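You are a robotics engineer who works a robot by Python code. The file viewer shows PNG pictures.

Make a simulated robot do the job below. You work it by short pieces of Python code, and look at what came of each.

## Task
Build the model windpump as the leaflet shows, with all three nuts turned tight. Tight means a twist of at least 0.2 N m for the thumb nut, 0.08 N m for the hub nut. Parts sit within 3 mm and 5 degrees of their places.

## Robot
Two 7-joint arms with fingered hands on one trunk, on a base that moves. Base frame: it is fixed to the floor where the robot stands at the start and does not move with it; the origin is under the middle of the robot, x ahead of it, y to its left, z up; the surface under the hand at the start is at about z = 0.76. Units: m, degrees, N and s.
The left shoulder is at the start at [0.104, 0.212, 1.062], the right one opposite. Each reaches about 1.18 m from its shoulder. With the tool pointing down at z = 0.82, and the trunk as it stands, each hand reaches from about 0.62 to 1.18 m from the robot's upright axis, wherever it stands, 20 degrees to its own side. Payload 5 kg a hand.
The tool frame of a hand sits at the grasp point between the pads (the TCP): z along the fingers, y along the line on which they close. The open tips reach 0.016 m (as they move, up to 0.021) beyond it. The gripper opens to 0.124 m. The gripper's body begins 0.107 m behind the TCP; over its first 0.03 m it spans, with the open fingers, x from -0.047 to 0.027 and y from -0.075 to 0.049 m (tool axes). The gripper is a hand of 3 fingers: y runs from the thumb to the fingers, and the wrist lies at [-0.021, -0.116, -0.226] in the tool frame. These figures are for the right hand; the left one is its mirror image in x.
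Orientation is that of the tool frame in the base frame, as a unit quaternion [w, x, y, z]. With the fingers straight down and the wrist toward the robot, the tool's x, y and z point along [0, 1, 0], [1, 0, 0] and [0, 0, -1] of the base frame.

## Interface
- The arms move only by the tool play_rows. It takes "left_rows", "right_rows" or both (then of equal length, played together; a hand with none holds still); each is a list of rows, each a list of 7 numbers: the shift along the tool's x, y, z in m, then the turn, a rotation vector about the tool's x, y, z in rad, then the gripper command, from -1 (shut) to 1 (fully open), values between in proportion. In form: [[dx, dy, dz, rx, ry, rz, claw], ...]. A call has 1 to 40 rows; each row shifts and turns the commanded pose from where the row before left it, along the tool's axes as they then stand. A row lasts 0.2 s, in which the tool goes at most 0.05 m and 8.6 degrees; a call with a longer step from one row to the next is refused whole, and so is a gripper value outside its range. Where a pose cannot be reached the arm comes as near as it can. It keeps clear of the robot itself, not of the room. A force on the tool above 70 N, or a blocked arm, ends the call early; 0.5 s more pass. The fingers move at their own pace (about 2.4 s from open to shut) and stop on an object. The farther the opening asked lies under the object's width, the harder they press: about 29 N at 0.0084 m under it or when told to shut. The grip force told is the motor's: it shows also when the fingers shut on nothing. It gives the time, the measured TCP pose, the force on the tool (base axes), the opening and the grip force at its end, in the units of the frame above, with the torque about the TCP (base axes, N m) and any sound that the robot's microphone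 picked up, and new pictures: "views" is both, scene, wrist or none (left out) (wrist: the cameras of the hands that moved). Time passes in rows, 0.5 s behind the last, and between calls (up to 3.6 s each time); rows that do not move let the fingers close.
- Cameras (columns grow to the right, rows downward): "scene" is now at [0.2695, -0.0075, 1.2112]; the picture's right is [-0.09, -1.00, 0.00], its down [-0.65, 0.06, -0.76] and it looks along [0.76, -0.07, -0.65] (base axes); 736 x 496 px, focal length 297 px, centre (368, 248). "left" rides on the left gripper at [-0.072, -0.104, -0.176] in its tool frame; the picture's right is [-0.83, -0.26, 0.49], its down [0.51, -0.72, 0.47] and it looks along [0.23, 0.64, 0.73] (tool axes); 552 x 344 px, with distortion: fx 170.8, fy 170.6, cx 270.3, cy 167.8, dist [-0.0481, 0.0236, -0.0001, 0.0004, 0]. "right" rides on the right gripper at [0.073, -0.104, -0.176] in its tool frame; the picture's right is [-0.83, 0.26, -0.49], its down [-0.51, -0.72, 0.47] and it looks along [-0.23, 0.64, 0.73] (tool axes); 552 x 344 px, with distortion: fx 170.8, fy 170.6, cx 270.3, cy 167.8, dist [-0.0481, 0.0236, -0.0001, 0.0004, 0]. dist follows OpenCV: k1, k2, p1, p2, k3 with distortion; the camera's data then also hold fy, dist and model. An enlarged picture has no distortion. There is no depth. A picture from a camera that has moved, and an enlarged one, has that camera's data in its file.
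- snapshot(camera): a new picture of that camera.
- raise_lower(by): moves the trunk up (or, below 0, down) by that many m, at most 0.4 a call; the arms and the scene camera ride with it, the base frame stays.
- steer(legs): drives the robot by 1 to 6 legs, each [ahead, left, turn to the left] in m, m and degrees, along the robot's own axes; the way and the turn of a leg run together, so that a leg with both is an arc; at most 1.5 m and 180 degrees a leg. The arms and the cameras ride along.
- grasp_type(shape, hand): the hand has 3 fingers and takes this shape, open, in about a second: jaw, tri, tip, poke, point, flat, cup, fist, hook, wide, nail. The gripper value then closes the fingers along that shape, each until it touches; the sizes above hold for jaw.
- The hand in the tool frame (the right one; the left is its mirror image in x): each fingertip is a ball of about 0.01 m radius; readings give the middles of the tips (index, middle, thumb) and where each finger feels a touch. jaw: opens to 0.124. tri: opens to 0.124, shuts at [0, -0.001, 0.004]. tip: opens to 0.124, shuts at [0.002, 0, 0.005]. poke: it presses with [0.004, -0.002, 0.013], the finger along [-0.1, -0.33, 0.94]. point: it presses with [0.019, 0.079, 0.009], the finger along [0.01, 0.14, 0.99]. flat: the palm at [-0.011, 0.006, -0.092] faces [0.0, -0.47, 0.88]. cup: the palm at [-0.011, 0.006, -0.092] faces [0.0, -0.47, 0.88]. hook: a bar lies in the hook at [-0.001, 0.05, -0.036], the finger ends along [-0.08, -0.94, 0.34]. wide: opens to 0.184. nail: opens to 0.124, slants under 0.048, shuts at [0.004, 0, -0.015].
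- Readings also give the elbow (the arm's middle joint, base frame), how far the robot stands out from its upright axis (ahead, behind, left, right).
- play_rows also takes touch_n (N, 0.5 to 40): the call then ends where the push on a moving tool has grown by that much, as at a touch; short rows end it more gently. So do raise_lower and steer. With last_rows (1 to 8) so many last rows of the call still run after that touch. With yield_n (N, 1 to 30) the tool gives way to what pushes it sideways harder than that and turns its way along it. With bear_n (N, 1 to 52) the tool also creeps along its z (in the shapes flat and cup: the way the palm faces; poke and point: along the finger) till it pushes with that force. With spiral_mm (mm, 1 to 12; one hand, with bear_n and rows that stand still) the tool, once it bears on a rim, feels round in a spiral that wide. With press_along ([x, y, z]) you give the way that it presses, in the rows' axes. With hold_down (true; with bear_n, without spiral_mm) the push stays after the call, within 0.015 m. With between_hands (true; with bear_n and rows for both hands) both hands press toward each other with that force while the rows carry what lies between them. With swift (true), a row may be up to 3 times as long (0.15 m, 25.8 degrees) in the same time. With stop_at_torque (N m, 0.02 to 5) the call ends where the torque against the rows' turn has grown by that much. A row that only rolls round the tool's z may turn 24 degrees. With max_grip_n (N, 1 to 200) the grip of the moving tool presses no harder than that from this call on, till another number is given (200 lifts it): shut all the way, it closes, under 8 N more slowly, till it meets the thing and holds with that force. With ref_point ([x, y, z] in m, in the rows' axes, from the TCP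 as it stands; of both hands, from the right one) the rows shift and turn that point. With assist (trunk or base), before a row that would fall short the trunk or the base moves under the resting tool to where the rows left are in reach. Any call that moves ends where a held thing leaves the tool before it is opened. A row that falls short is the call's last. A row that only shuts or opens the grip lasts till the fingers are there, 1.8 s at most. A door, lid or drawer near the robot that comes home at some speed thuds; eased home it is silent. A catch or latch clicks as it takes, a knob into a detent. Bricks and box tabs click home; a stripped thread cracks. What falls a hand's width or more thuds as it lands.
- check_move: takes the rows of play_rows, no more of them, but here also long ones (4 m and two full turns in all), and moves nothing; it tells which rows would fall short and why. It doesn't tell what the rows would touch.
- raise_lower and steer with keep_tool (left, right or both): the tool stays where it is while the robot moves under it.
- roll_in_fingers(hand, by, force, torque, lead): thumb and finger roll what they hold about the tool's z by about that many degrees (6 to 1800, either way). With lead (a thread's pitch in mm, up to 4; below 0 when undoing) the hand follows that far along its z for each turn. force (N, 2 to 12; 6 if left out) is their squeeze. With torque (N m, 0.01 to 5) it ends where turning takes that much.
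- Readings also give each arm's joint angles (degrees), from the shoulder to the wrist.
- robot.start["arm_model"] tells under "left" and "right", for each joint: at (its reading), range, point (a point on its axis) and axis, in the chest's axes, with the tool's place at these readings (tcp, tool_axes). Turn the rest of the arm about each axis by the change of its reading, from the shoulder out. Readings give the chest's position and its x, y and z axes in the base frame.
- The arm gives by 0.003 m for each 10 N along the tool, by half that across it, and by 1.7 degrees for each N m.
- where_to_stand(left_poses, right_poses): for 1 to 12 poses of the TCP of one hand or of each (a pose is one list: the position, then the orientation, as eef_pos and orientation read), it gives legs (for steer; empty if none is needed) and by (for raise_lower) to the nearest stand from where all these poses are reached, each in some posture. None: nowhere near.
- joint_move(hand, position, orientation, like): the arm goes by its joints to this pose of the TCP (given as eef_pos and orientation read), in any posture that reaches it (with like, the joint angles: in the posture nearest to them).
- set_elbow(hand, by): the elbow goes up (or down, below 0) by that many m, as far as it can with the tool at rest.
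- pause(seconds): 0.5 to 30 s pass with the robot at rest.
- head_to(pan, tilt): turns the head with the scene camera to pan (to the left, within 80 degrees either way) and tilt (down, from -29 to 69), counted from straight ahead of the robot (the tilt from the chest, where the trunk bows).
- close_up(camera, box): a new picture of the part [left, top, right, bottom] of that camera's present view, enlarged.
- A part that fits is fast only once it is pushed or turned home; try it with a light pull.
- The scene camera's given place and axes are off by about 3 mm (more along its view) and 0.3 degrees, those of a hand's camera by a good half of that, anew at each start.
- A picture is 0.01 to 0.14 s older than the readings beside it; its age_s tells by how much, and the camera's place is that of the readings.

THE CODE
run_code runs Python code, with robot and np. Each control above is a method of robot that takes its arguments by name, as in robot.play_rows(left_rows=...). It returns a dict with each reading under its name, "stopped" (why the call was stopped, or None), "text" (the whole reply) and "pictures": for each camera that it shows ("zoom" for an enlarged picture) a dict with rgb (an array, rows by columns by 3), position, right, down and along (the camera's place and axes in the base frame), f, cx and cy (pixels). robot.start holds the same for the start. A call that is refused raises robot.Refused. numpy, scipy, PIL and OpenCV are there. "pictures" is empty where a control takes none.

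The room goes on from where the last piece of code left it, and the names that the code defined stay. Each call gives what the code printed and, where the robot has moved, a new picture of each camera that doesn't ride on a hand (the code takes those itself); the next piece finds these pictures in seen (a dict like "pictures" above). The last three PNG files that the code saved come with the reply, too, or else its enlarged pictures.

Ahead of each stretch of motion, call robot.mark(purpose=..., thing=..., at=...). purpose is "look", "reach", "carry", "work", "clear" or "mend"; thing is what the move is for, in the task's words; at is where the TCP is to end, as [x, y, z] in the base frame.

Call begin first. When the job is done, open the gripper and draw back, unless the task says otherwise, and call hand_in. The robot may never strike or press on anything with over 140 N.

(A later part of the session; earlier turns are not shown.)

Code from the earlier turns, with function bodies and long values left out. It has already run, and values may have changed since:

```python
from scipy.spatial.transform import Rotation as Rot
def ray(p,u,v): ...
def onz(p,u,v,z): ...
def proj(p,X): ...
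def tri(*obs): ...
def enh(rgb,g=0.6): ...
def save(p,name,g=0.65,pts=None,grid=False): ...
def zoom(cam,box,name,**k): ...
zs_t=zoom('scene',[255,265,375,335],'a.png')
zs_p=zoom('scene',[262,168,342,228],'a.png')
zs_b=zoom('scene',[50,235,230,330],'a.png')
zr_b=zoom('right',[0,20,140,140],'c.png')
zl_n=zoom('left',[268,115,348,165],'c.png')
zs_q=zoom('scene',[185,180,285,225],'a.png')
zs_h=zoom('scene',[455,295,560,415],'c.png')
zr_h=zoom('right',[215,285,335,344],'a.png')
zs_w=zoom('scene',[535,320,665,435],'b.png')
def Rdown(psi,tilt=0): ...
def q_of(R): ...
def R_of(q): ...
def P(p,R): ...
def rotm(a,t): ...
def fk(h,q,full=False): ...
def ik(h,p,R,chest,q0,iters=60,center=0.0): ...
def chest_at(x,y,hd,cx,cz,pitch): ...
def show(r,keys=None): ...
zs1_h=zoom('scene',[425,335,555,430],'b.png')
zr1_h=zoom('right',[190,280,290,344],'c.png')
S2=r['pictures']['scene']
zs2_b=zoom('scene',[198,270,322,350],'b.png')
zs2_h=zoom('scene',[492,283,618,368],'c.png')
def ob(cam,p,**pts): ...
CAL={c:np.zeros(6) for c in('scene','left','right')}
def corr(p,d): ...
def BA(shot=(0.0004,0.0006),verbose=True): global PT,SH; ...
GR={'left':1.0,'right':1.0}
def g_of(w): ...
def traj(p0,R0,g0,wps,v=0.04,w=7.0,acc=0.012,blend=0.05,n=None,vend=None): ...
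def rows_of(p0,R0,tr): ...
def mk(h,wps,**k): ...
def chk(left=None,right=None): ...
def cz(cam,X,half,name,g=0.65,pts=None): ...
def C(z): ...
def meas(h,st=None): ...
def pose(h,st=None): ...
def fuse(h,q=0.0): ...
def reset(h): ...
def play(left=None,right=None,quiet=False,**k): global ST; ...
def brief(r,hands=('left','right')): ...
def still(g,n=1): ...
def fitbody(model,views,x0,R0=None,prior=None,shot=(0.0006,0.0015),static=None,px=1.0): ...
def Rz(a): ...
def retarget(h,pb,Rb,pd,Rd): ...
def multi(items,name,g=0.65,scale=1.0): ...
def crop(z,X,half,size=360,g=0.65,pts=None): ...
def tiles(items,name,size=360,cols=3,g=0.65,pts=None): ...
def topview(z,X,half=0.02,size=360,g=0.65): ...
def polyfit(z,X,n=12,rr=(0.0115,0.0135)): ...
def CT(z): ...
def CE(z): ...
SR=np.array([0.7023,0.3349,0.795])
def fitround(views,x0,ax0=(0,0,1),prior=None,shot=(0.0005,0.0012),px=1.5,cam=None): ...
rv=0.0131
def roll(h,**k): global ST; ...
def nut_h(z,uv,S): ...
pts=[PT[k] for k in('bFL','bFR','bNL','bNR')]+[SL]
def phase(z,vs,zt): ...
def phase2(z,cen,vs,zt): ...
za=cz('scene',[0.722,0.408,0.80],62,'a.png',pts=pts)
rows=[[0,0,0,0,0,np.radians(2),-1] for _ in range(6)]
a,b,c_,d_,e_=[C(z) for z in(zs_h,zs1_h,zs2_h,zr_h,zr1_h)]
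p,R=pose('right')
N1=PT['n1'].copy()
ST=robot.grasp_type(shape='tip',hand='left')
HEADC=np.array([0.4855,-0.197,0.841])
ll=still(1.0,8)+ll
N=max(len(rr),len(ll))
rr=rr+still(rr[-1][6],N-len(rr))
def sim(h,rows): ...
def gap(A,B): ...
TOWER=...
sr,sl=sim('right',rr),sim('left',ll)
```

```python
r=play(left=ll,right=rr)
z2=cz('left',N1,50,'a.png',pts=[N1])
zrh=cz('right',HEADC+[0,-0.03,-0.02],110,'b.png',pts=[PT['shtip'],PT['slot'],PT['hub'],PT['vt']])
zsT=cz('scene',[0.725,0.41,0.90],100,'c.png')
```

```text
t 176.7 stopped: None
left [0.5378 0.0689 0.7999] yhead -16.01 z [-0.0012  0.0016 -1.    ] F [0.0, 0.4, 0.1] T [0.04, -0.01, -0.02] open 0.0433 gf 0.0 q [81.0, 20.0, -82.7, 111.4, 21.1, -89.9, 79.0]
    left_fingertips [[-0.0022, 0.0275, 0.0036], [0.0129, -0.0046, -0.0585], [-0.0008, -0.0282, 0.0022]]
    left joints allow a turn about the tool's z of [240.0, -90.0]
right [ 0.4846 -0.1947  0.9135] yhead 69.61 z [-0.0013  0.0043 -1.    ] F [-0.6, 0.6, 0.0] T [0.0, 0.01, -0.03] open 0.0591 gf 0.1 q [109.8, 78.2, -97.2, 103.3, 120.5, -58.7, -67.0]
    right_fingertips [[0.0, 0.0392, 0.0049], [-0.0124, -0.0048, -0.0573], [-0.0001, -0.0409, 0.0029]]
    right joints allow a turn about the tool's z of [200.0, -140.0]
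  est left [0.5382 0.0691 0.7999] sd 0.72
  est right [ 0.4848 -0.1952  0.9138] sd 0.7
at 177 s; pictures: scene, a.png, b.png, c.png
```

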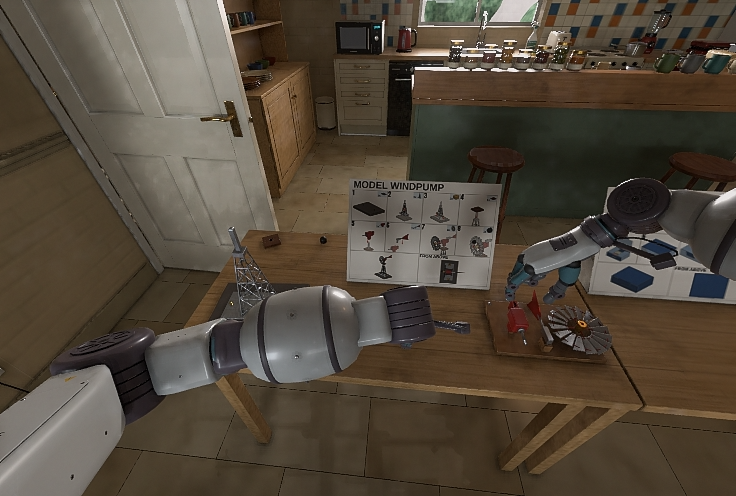

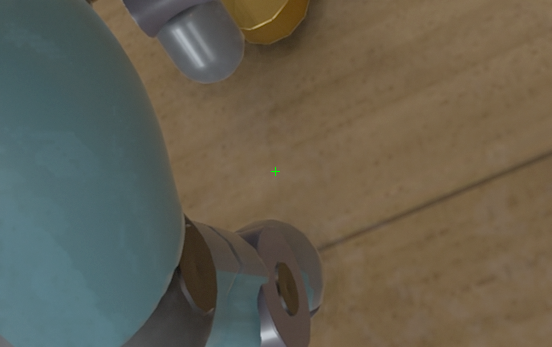

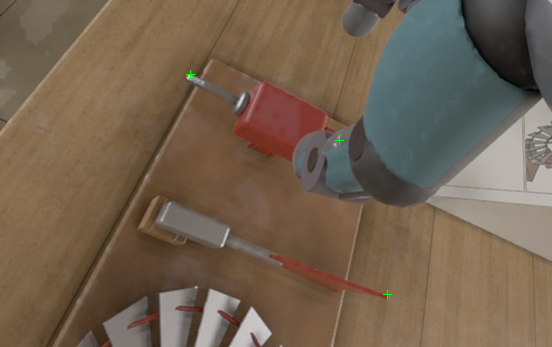

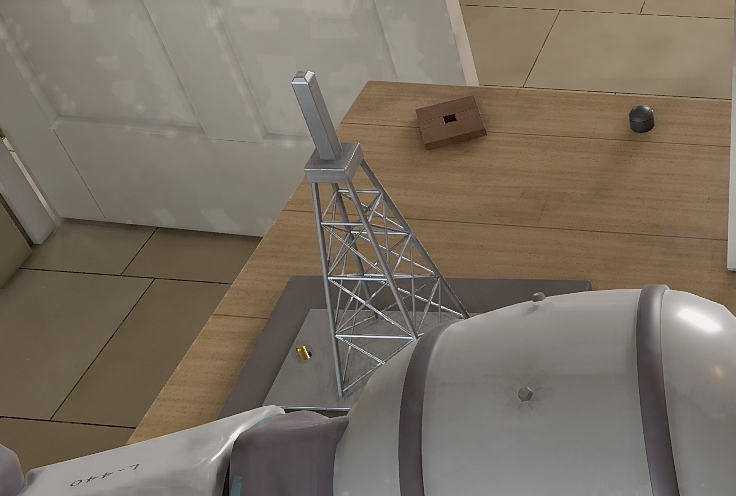

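```python
print(r['text'])
z2=cz('left',N1+[0.03,0,0],90,'a.png',pts=[N1])
z3=robot.snapshot(camera='left')['pictures']['left']; z3['cam']='left'; save(C(z3),'b.png',pts=[N1,PT['n2'],PT['shtip'],PT['screw']])
z4=cz('right',N1,70,'c.png',pts=[N1])
```

```text
t: 176.7
left_eef_pos: [0.5378, 0.0689, 0.7999]
left_orientation: [-0.001, 0.799, 0.602, 0.0]
left_force: [0.0, 0.4, 0.1]
left_torque: [0.04, -0.01, -0.02]
left_opening: 0.0433
left_grasp_force: 0.0
left_shape: tip
left_fingertips: [[-0.0022, 0.0275, 0.0036], [0.0129, -0.0046, -0.0585], [-0.0008, -0.0282, 0.0022]]
left_joint angles: [81.0, 20.0, -82.7, 111.4, 21.1, -89.9, 79.0]
left_elbow: [0.4591, 0.5604, 0.9953]
right_eef_pos: [0.4846, -0.1947, 0.9135]
right_orientation: [-0.001, 0.177, 0.984, 0.002]
right_force: [-0.6, 0.6, 0.0]
right_torque: [0.0, 0.01, -0.03]
right_opening: 0.0591
right_grasp_force: 0.1
right_shape: tip
right_fingertips: [[0.0, 0.0392, 0.0049], [-0.0124, -0.0048, -0.0573], [-0.0001, -0.0409, 0.0029]]
right_joint angles: [109.8, 78.2, -97.2, 103.3, 120.5, -58.7, -67.0]
right_elbow: [0.0413, -0.3966, 1.2365]
left joints allow a turn about the tool's z of: [240.0, -90.0]
right joints allow a turn about the tool's z of: [200.0, -140.0]
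trunk travel left (down, up): [-0.449, 0.115]
robot x, y, heading: [-0.0459, 0.3011, -9.6]
stands out: [0.672, 0.26, 0.413, 0.75]
chest position: [0.0062, 0.2918, 1.2639]
chest axes: [[0.8873, -0.1511, -0.4358], [0.1679, 0.9858, 0.0], [0.4297, -0.0732, 0.9]]
head pan, tilt: [-5.1, 40.6]
at 177 s; pictures: a.png, b.png, c.png
```

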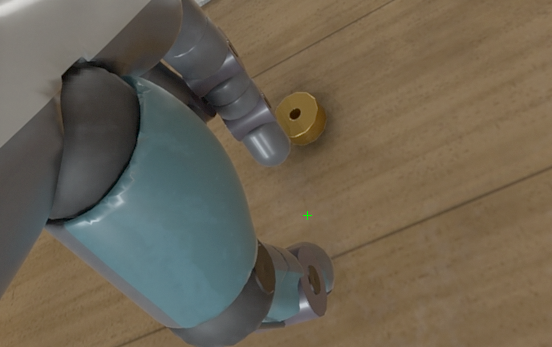

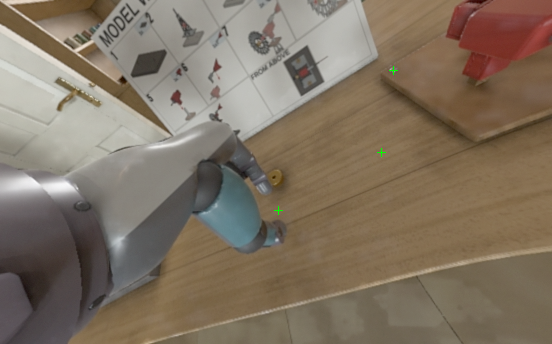

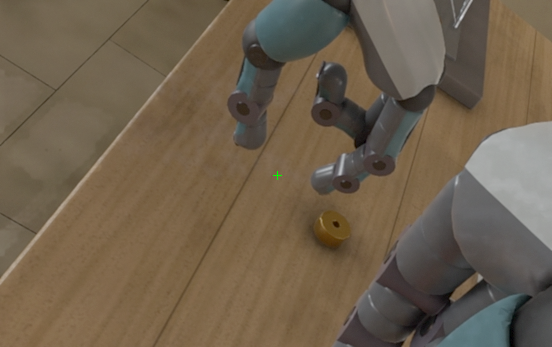

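```python
print('now',tri((C(z2),295,114),(C(z4),336,224)))
print('before',onz(corr(S2,CAL['scene']),403,338,0.7744),N1)
Tn=tiles([('left',[0.583,0.06,0.77],0.03),('right',[0.583,0.06,0.77],0.04),('right',[0.54,0.07,0.81],0.07)],'a.png',size=480)
zh=cz('scene',[0.47,-0.26,0.82],70,'b.png',pts=[PT['shtip'],PT['slot'],PT['hub'],PT['vt']])
```

```text
now (array([0.5879, 0.0444, 0.7728]), [0.7, 0.7])
before [0.539  0.0684 0.7744] [0.5387 0.0697 0.7744]
at 177 s; pictures: a.png, b.png
```

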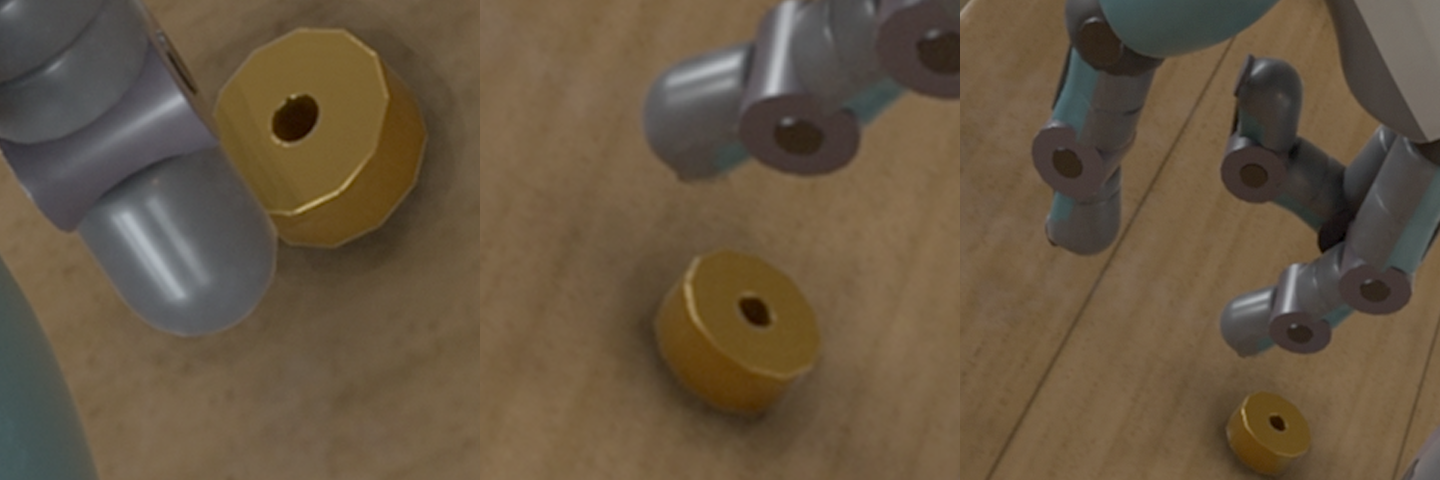

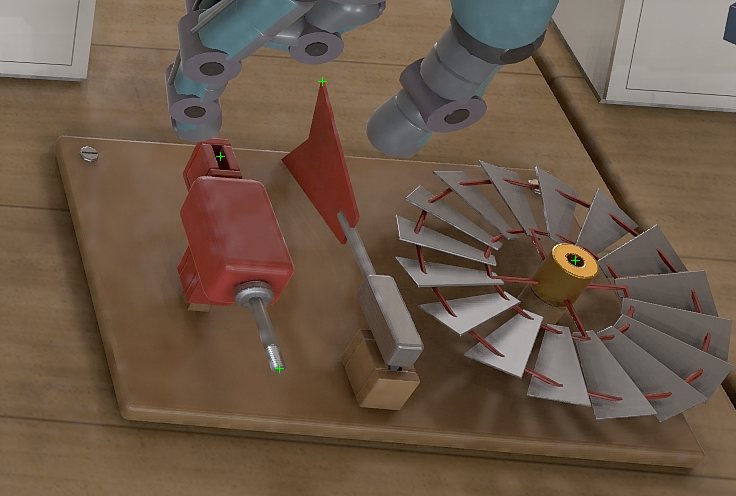

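```python
ph=phase2(Tn[0],(295,120),[(297,30),(349,30),(381,58),(390,105),(376,158),(337,200),(292,215),(250,60)],0.7744); print(ph)
print(onz(CE(Tn[0]),295,120,0.7744))
N1=onz(CE(Tn[0]),295,120,0.7744)
fl=ph[3]; yaw=min([fl+30*k+3 for k in range(-3,2)],key=lambda a:abs(a+18)); print(yaw)
robot.mark(purpose='mend',thing='thumb nut',at=[float(N1[0]),float(N1[1]),0.777])
p,R=pose('left'); Rl=Rdown(yaw)
g=GR['left']
tp=np.r_[N1[:2],0.795]-Rl@np.array([-0.001,-0.0008,0])
r=play(left=mk('left',[(p+[0.012,-0.006,0.008],None,g),(tp+[-0.004,0.002,0.012],Rl,g),(tp,Rl,g)],v=0.012,acc=0.005,blend=0.01))
z2=cz('left',N1,50,'a.png',pts=[N1])
```

```text
(array([0.5875, 0.0445, 0.7744]), np.float64(0.0134), array([ 9.5,  5.5,  5.6,  4.7,  4.3,  5.3,  8.9, 12.6]), np.float64(6.9))
[0.5863 0.0442 0.7744]
-20.1
t 178.8 stopped: None
left [0.59   0.0449 0.7955] yhead -20.11 z [ 0.0028 -0.0005 -1.    ] F [0.2, 0.5, 0.1] T [-0.01, -0.02, -0.02] open 0.0441 gf 0.1 q [82.9, 18.3, -81.8, 103.4, 23.7, -82.2, 72.4]
    left_fingertips [[-0.0009, 0.0322, 0.0049], [0.0122, -0.0033, -0.0571], [0.0003, -0.0327, 0.0032]]
    left joints allow a turn about the tool's z of [230.0, -100.0]
  est left [0.5887 0.0449 0.7952] sd 0.56
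at 179 s; pictures: scene, a.png
```

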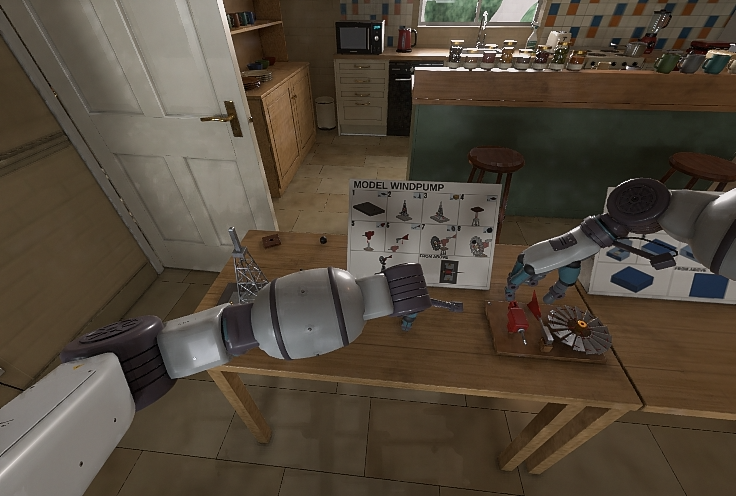

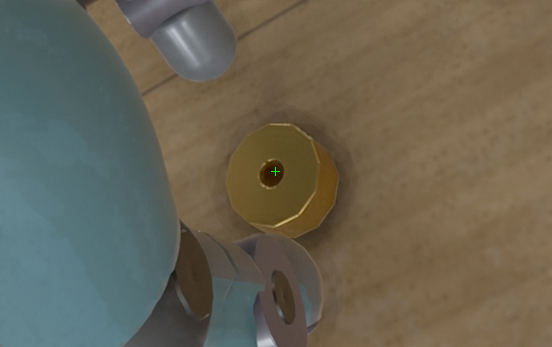

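```python
nt=onz(CT(z2),271,173,0.7952-0.7744); print(nt)
p,R=pose('left')
tp=p+R@np.array([nt[0]+0.0006,nt[1]+0.0012,0]); 
robot.mark(purpose='reach',thing='thumb nut',at=[float(tp[0]),float(tp[1]),0.777])
rows=mk('left',[([tp[0],tp[1],0.787],R,None),([tp[0],tp[1],0.7725],R,None)],v=0.004,acc=0.003,blend=0.003)
r=play(left=rows,touch_n=3.5)
z2=cz('left',N1,46,'a.png',pts=[N1])
```

```text
[-0.002  -0.0017  0.0208]
t 181.0 stopped: stopped in row 8 (left hand): the force on the tool changed by as much as was asked; the commanded pose now lies on the row's line, as far along as the tool got
  > stopped in row 8 (left hand): the force on the tool changed by as much as was asked; the commanded pose now lies on the row's line, as far along as the tool got
left [0.5869 0.043  0.7772] yhead -20.11 z [ 0.0044  0.0007 -1.    ] F [-0.1, -0.8, 1.0] T [0.0, -0.03, -0.04] open 0.0447 gf 0.0 q [82.1, 18.1, -82.9, 102.3, 22.5, -80.7, 73.1]
    left_fingertips [[-0.0009, 0.0322, 0.0049], [0.0122, -0.0033, -0.0571], [0.0003, -0.0327, 0.0032]]
    left_touch [[-0.0035, 0.0349, 0.0171], None, None]
    left joints allow a turn about the tool's z of [230.0, -100.0]
  est left [0.5869 0.043  0.7772] sd 0.8
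at 181 s; pictures: scene, a.png
```

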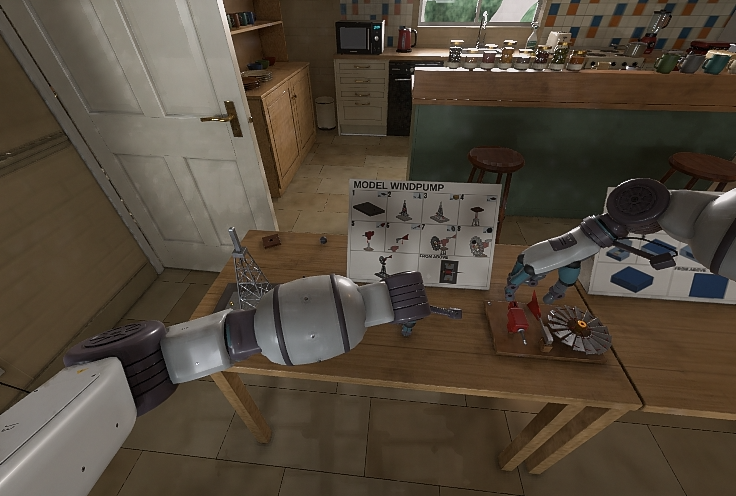

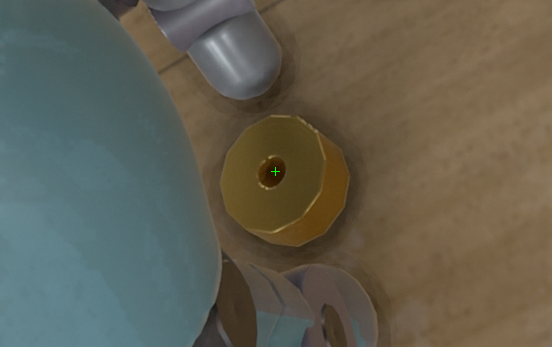

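```python
print(onz(CT(z2),271,172,0.003))
r=play(left=still(-1,2),max_grip_n=10)
z2=cz('left',N1,46,'a.png',pts=[N1])
print('left stud',onz(C(za),196,249,0.7955),onz(C(zsT),301,349,0.7955), 'old',onz(C(zs2_b) if 'cam' in zs2_b else corr(zs2_b,CAL['scene']),197,207,0.7955))
print(onz(C(za),33,427,0.78),onz(C(za),596,437,0.78),PT['bNL'],PT['bNR'])
```

```text
[ 0.0002 -0.0002  0.003 ]
t 183.3 stopped: None
left [0.587  0.0433 0.7777] yhead -20.11 z [ 0.0044  0.0007 -1.    ] F [0.6, 0.8, 1.4] T [-0.06, 0.0, 0.02] open 0.0172 gf 10.5 q [82.1, 18.1, -82.9, 102.3, 22.5, -80.8, 73.1]
    left_mean force [0.53, -0.01, 1.66]
    left_fingertips [[-0.0043, 0.016, 0.0056], [0.0126, -0.0049, -0.0662], [0.0019, -0.0225, 0.004]]
    left_touch [[-0.0029, 0.0104, 0.0075], None, [0.0011, -0.0148, 0.0036]]
    left joints allow a turn about the tool's z of [230.0, -100.0]
  est left [0.587  0.0432 0.7775] sd 0.57
left stud [0.745  0.4839 0.7955] [0.744  0.4834 0.7955] old [0.7416 0.4808 0.7955]
[0.6767 0.5475 0.78  ] [0.6121 0.3189 0.78  ] [0.6731 0.5451 0.7787] [0.6099 0.3162 0.7791]
at 183 s; pictures: scene, a.png
```

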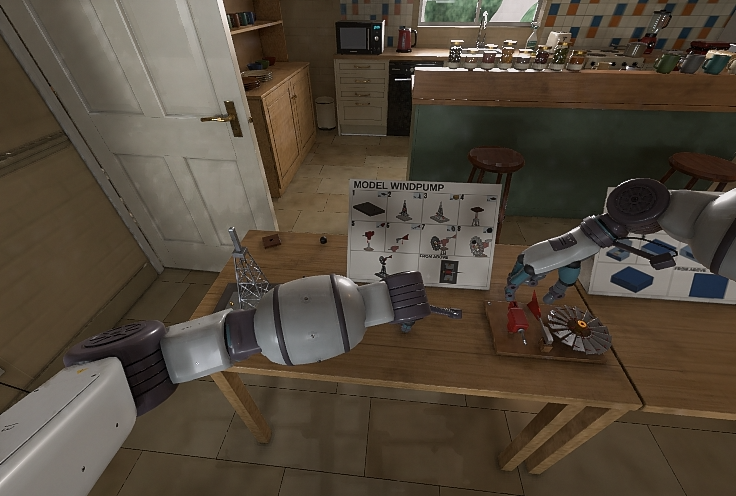

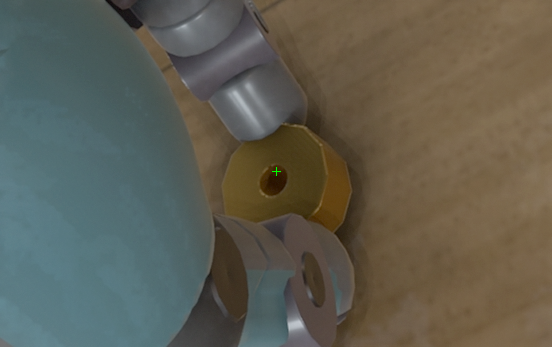

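```python
SL=np.array([0.7455,0.4839,0.7955])
p,R=pose('left'); Rn=Rdown(-18); off=np.array([-0.0008,-0.002,0])
end=SL+[0,0,0.0172+0.022]-Rn@off
rows=mk('left',[(p+[0,0,0.075],None,-1),([0.585,0.33,0.86],Rn,-1),([0.645,0.545,0.86],Rn,-1),(end+[-0.012,0.012,0.008],Rn,-1),(end,Rn,-1)],v=0.035,acc=0.007,blend=0.05)
s=sim('left',rows); print(len(rows),[round(float(gap(b[0],TOWER)),3) for b in s],[round(b[2]) for b in s]); chk(left=rows)
robot.mark(purpose='carry',thing='thumb nut',at=[0.747,0.484,0.807])
r=play(left=rows)
T=tiles([('scene',SL+[0,0,0.015],0.04),('left',SL+[0,0,0.02],0.03)],'b.png',size=640,cols=2,pts=[SL])
```

```text
26 [0.162, 0.162, 0.163, 0.163, 0.159, 0.16, 0.167, 0.168, 0.161, 0.134, 0.109, 0.085, 0.064, 0.044, 0.029, 0.022, 0.026, 0.039, 0.046, 0.039, 0.021, 0.005, -0.004, -0.01, -0.014, -0.016] [34, 33, 31, 30, 29, 29, 29, 26, 23, 21, 19, 17, 16, 16, 17, 18, 19, 21, 24, 27, 31, 34, 36, 38, 39, 39]
every row is in reach
left fingertips at the last pose, as now bent (base frame): [[0.762, 0.477, 0.827], [0.748, 0.499, 0.898], [0.727, 0.493, 0.828]]
t 188.8 stopped: None
left [0.7467 0.4849 0.8328] yhead -18.23 z [-0.0077 -0.0031 -1.    ] F [-0.3, -0.5, -0.4] T [-0.01, -0.01, -0.02] open 0.0171 gf 9.9 q [83.9, 61.9, -73.4, 104.5, 49.0, -52.7, 42.7]
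    left_fingertips [[-0.0031, 0.0169, 0.0063], [0.0132, -0.0032, -0.0705], [-0.0007, -0.0225, 0.0045]]
    left_touch [[-0.0036, 0.0101, 0.0051], None, [-0.0012, -0.0138, 0.0032]]
    left joints allow a turn about the tool's z of [190.0, -140.0]
  est left [0.747  0.4847 0.8333] sd 0.68
at 189 s; pictures: scene, b.png
```

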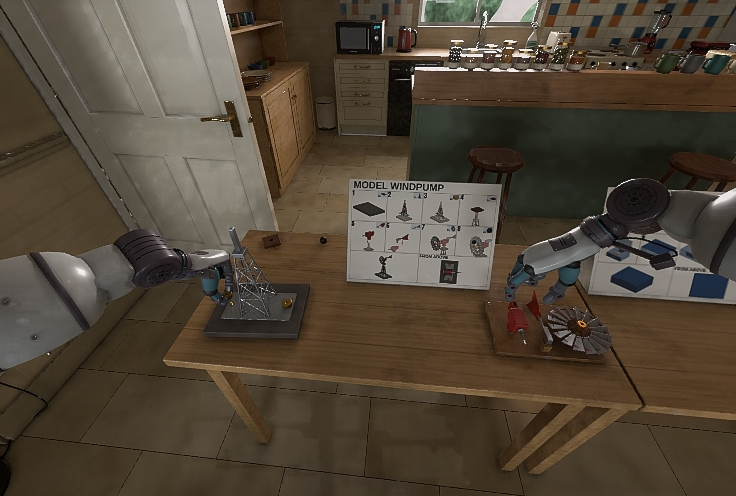

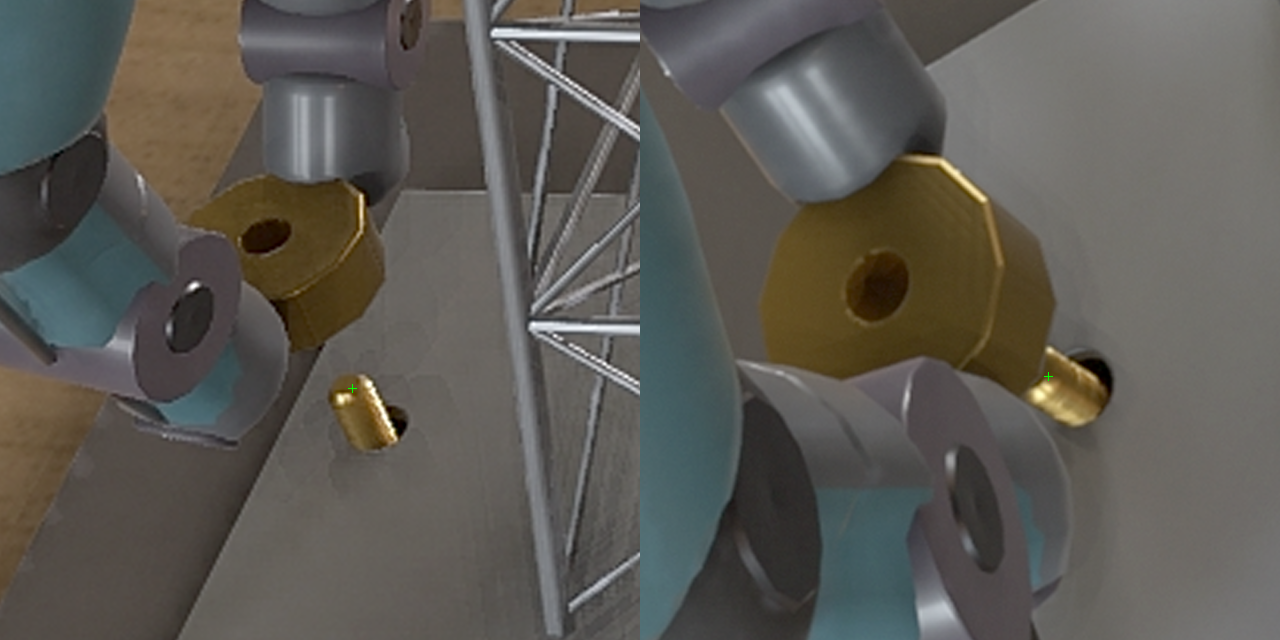

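```python
sb=tri((C(T[0]),374,432),(C(T[1]),1078,397)); print('stud foot',sb,'top',onz(C(T[0]),348,388,0.7955))
pn,an=fitround([(T[0],[(rv,0,uv) for uv in[(348,180),(363,200),(362,236),(335,273),(295,297),(258,176),(215,194)]]+[(0,0,(265,237))]+[(rv,-0.010,uv) for uv in [(385,250),(383,288),(358,323),(317,347)]]),
 (T[1],[(rv,0,uv) for uv in[(897,157),(942,158),(985,200),(1001,265),(988,330),(962,368),(760,300),(775,235)]]+[(0,0,(877,287))]+[(rv,-0.010,uv) for uv in [(1041,243),(1056,302)]])],SL+[0,0,0.035],prior=[1,1,0.003,0.2,0.2],px=3)
p,R=pose('left'); print('in tool',R.T@(pn-p),'bottom',pn-an*0.014,'stud',SL)
print(onz(CT(T[1]),877,287,0.003))
```

```text
stud foot (array([0.7483, 0.4848, 0.7825]), [0.0, 0.0]) top [0.7457 0.4845 0.7955]
rms 2.06 max 4.7 p [0.7456 0.4855 0.8295] axis [0.0381 0.0035 0.9993] off deg 2.2 sd mm [1.3091 0.615  1.7303] deg [1.0919 1.4521]
in tool [ 0.0004 -0.0016  0.0038] bottom [0.745  0.4855 0.8155] stud [0.7455 0.4839 0.7955]
[-0.0011 -0.0021  0.003 ]
at 189 s; pictures: none, as the robot has not moved
```

```python
SL=np.array([0.7462,0.4846,0.7955])
p,R=pose('left'); d=np.array([0.0013,-0.0006,0])
zs_=[0.003,0.008,0.013,0.016,0.018]+[0.018+0.0012*k for k in range(1,10)]
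rows=rows_of(p,R,[(p+d*min(1,(i+1)/2)+[0,0,-z],R,-1) for i,z in enumerate(zs_)])
r=play(left=rows,touch_n=3)
T=tiles([('scene',SL+[0,0,0.005],0.035),('left',SL+[0,0,0.01],0.025)],'b.png',size=640,cols=2,pts=[SL])
```

```text
t 192.4 stopped: stopped in row 14 (left hand): the force on the tool changed by as much as was asked; the commanded pose now lies on the row's line, as far along as the tool got
  > stopped in row 14 (left hand): the force on the tool changed by as much as was asked; the commanded pose now lies on the row's line, as far along as the tool got
left [0.7485 0.4854 0.8063] yhead -18.14 z [-0.006  -0.0019 -1.    ] F [0.4, 0.7, 1.5] T [-0.02, -0.02, 0.03] open 0.0165 gf 10.3 q [81.8, 60.8, -73.6, 102.7, 46.9, -50.7, 43.3]
    left_fingertips [[-0.0031, 0.0169, 0.0063], [0.0132, -0.0032, -0.0705], [-0.0006, -0.0219, 0.0036]]
    left_touch [[-0.0026, 0.0108, 0.006], None, [-0.0003, -0.014, 0.0033]]
    left joints allow a turn about the tool's z of [190.0, -140.0]
  est left [0.7485 0.4854 0.8063] sd 0.8
at 192 s; pictures: scene, b.png
```

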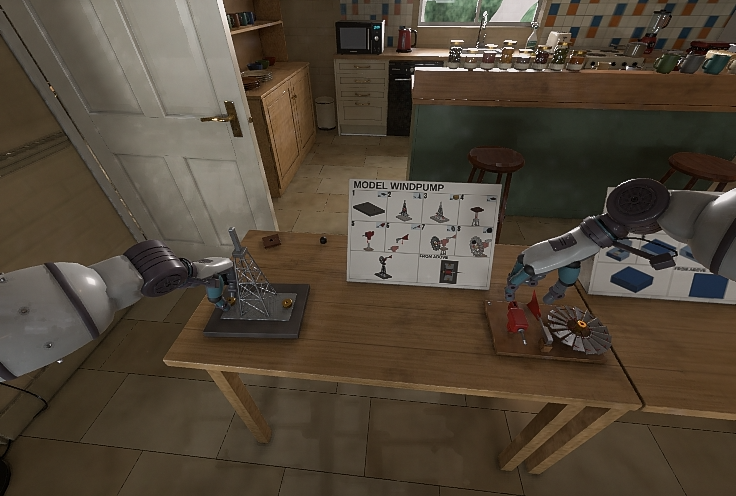

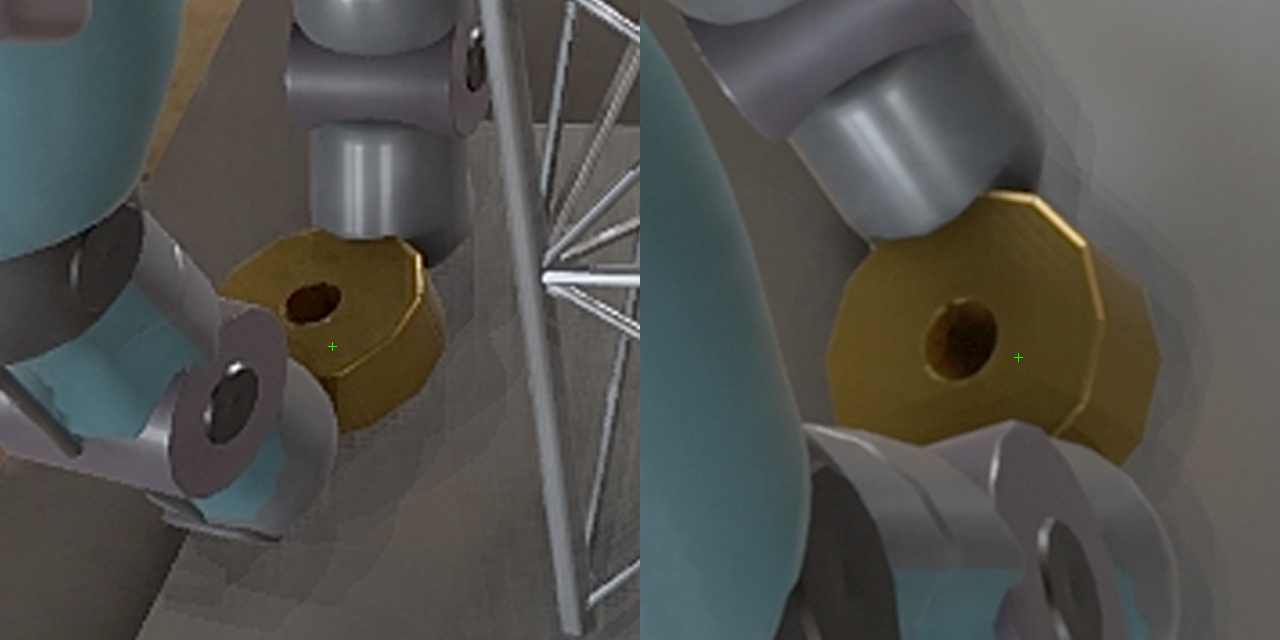

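```python
robot.mark(purpose='work',thing='thumb nut',at=[0.748,0.485,0.802])
r=roll('left',by=1080,force=6,lead=1.2)
T=tiles([('scene',SL+[0,0,0.005],0.035),('left',SL+[0,0,0.01],0.025)],'b.png',size=640,cols=2,pts=[SL])
```

```text
t 247.8 stopped: it turns too hard, or the strokes slip, at about 0.13 N m
  > fingers rolled: 1069.0
  > strokes: 28
  > stopped: it turns too hard, or the strokes slip, at about 0.13 N m
left [0.7495 0.4835 0.8016] yhead -18.23 z [-0.006  -0.0019 -1.    ] F [-0.5, -0.8, -0.2] T [0.01, 0.01, 0.01] open 0.0261 gf 0.0 q [81.5, 60.7, -73.6, 102.5, 46.7, -50.6, 43.3]
    left_fingertips [[-0.0039, 0.0226, 0.0058], [0.0128, -0.0031, -0.0613], [0.0019, -0.0272, 0.0032]]
at 248 s; pictures: scene, b.png
```

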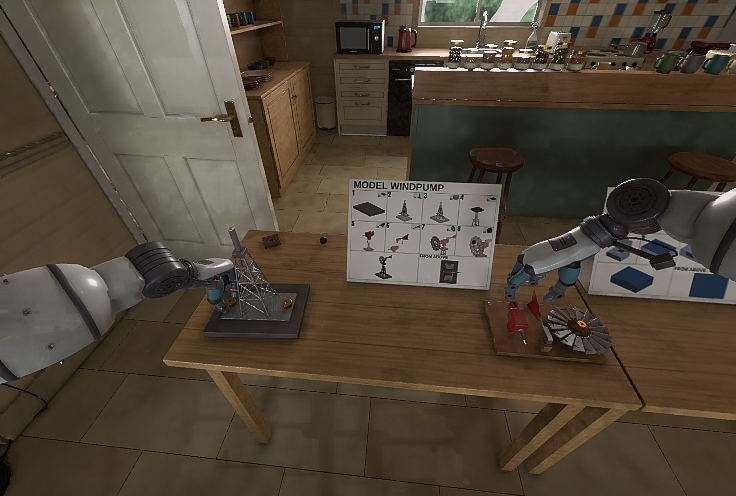

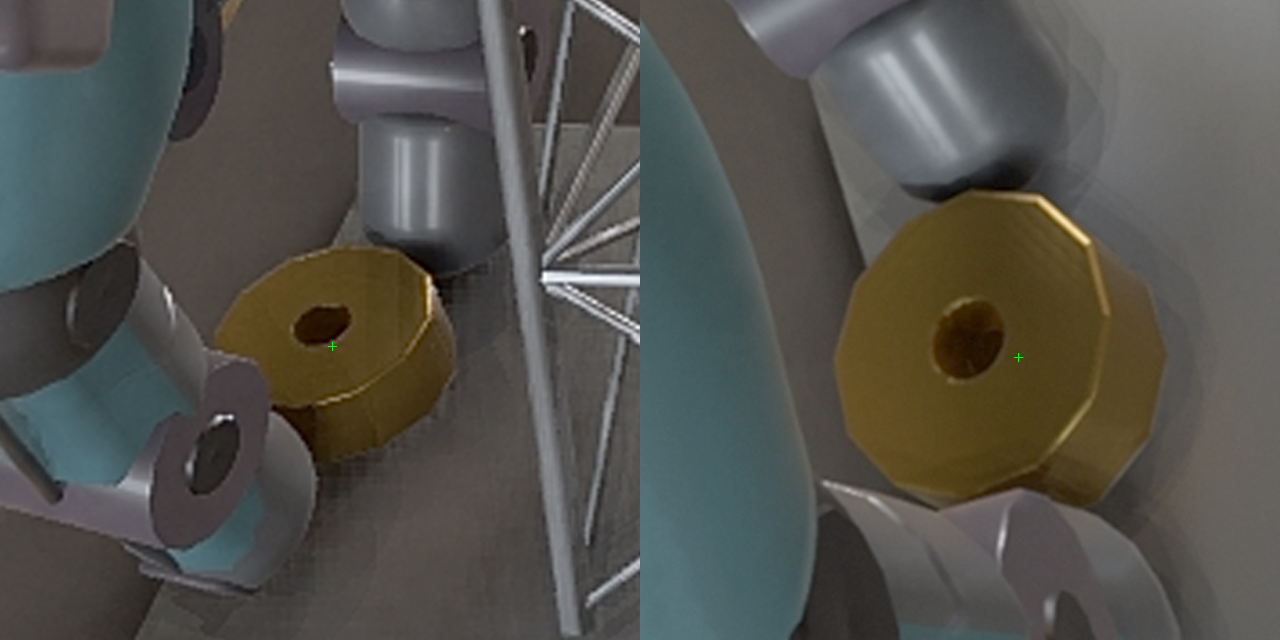

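```python
vs=[(975,189),(1042,196),(1091,244),(1110,318),(1096,400),(1050,463),(852,440),(834,365),(853,280),(905,219)]
ph=phase2(T[1],(968,340),vs,0.7985); print(ph)
nt=onz(CT(T[1]),968,340,0.0032); print(nt)
p,R=pose('left'); nw=p+R@nt; print(nw, onz(C(T[0]),321,325,0.7985))
yaw=min([ph[3]+30*k+3 for k in range(-3,3)],key=lambda a:abs(a-18)); print(yaw)
Rl=Rdown(yaw); tp=nw-Rl@np.array([-0.0005,-0.0016,0]); tp[2]=0.8012
g=g_of(0.036)
rows=still(g,1)+mk('left',[(tp,Rl,g)],v=0.003,w=8,acc=0.002)
chk(left=rows)
r=play(left=rows)
T=tiles([('scene',SL+[0,0,0.04],0.08),('left',SL+[0,0,0.005],0.025)],'b.png',size=640,cols=2,pts=[SL])
```

```text
(array([0.7489, 0.4865, 0.7985]), np.float64(0.0133), array([ 6.1,  7. ,  7.3,  7.3,  8.3, 12.2, 10.5,  8.9,  6.3,  6.7]), np.float64(8.0))
[ 0.0002 -0.0016  0.0032]
[0.7481 0.4841 0.7984] [0.7472 0.4851 0.7985]
11.0
every row is in reach
left fingertips at the last pose, as now bent (base frame): [[0.772, 0.485, 0.796], [0.744, 0.498, 0.864], [0.722, 0.482, 0.798]]
t 249.9 stopped: None
left [0.7496 0.4857 0.8015] yhead 11.28 z [ 0.0072 -0.0007 -1.    ] F [0.2, 0.1, 0.3] T [-0.02, -0.01, 0.0] open 0.0345 gf 0.1 q [78.4, 56.2, -70.2, 105.2, 31.4, -71.3, 75.7]
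    left_fingertips [[0.0, 0.0266, 0.005], [0.0125, -0.004, -0.0571], [0.0005, -0.0289, 0.0035]]
    left joints allow a turn about the tool's z of [220.0, -110.0]
  est left [0.7496 0.4853 0.8014] sd 0.57
at 250 s; pictures: scene, b.png
```

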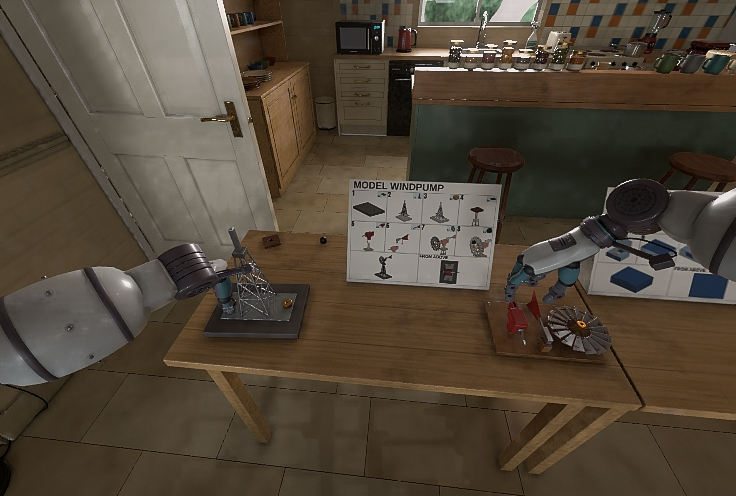

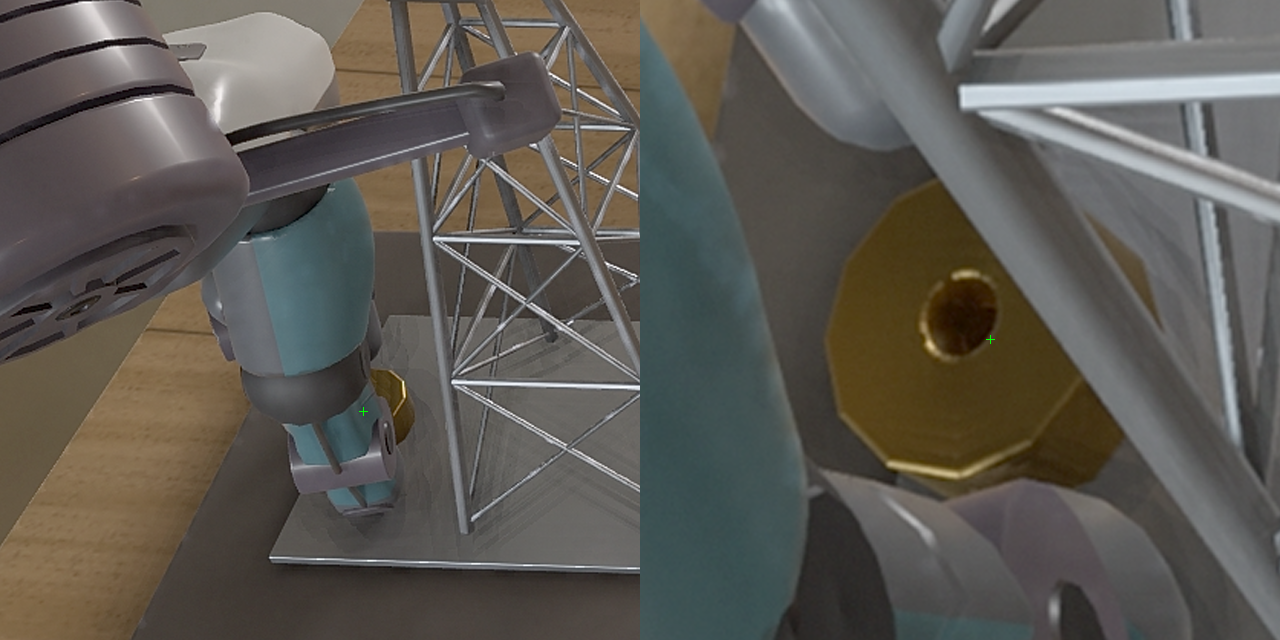

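```python
print(onz(CT(T[1]),960,316,0.003))
r=play(left=still(-1,2),max_grip_n=200)
rows=[[0,0,0.0005,0,0,np.radians(2),-1] for _ in range(3)]+[[0,0,0,0,0,np.radians(2.5),-1] for _ in range(16)]
r=play(left=rows,stop_at_torque=0.3)
T=tiles([('scene',SL+[0,0,0.04],0.08),('left',SL+[0,0,0.005],0.025)],'b.png',size=640,cols=2,pts=[SL])
```

```text
[-0.0007 -0.0023  0.003 ]
t 251.2 stopped: None
left [0.7494 0.4861 0.8012] yhead 11.2 z [ 0.0056  0.0006 -1.    ] F [-0.5, -0.5, 0.3] T [0.01, 0.02, 0.09] open 0.0199 gf 29.0 q [78.4, 56.2, -70.3, 105.2, 31.4, -71.5, 75.6]
    left_mean force [-0.13, -0.04, 0.08]
    left_fingertips [[-0.0023, 0.0157, 0.005], [0.0127, -0.0052, -0.0596], [-0.0005, -0.022, 0.0027]]
    left_touch [[-0.0028, 0.0106, 0.0048], None, [-0.0002, -0.0155, 0.0038]]
    left joints allow a turn about the tool's z of [220.0, -110.0]
  est left [0.7495 0.4856 0.8013] sd 0.48
t 255.7 stopped: stopped in row 13 (left hand): the torque grew by the amount asked; the commanded pose is now the measured one
  > stopped in row 13 (left hand): the torque grew by the amount asked; the commanded pose is now the measured one
left [0.7499 0.4859 0.8013] yhead -16.51 z [ 0.0088  0.0016 -1.    ] F [0.3, 1.6, 0.5] T [-0.02, -0.03, 0.35] open 0.0177 gf 29.0 q [80.6, 60.7, -73.1, 102.9, 44.1, -51.1, 46.0]
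    left_fingertips [[-0.0017, 0.017, 0.0047], [0.0125, -0.0029, -0.0711], [-0.0032, -0.0216, 0.003]]
    left_touch [[-0.0041, 0.0103, 0.0052], None, [-0.0011, -0.0137, 0.0031]]
    left joints allow a turn about the tool's z of [190.0, -140.0]
  est left [0.7499 0.4859 0.8013] sd 0.8
at 256 s; pictures: scene, b.png
```

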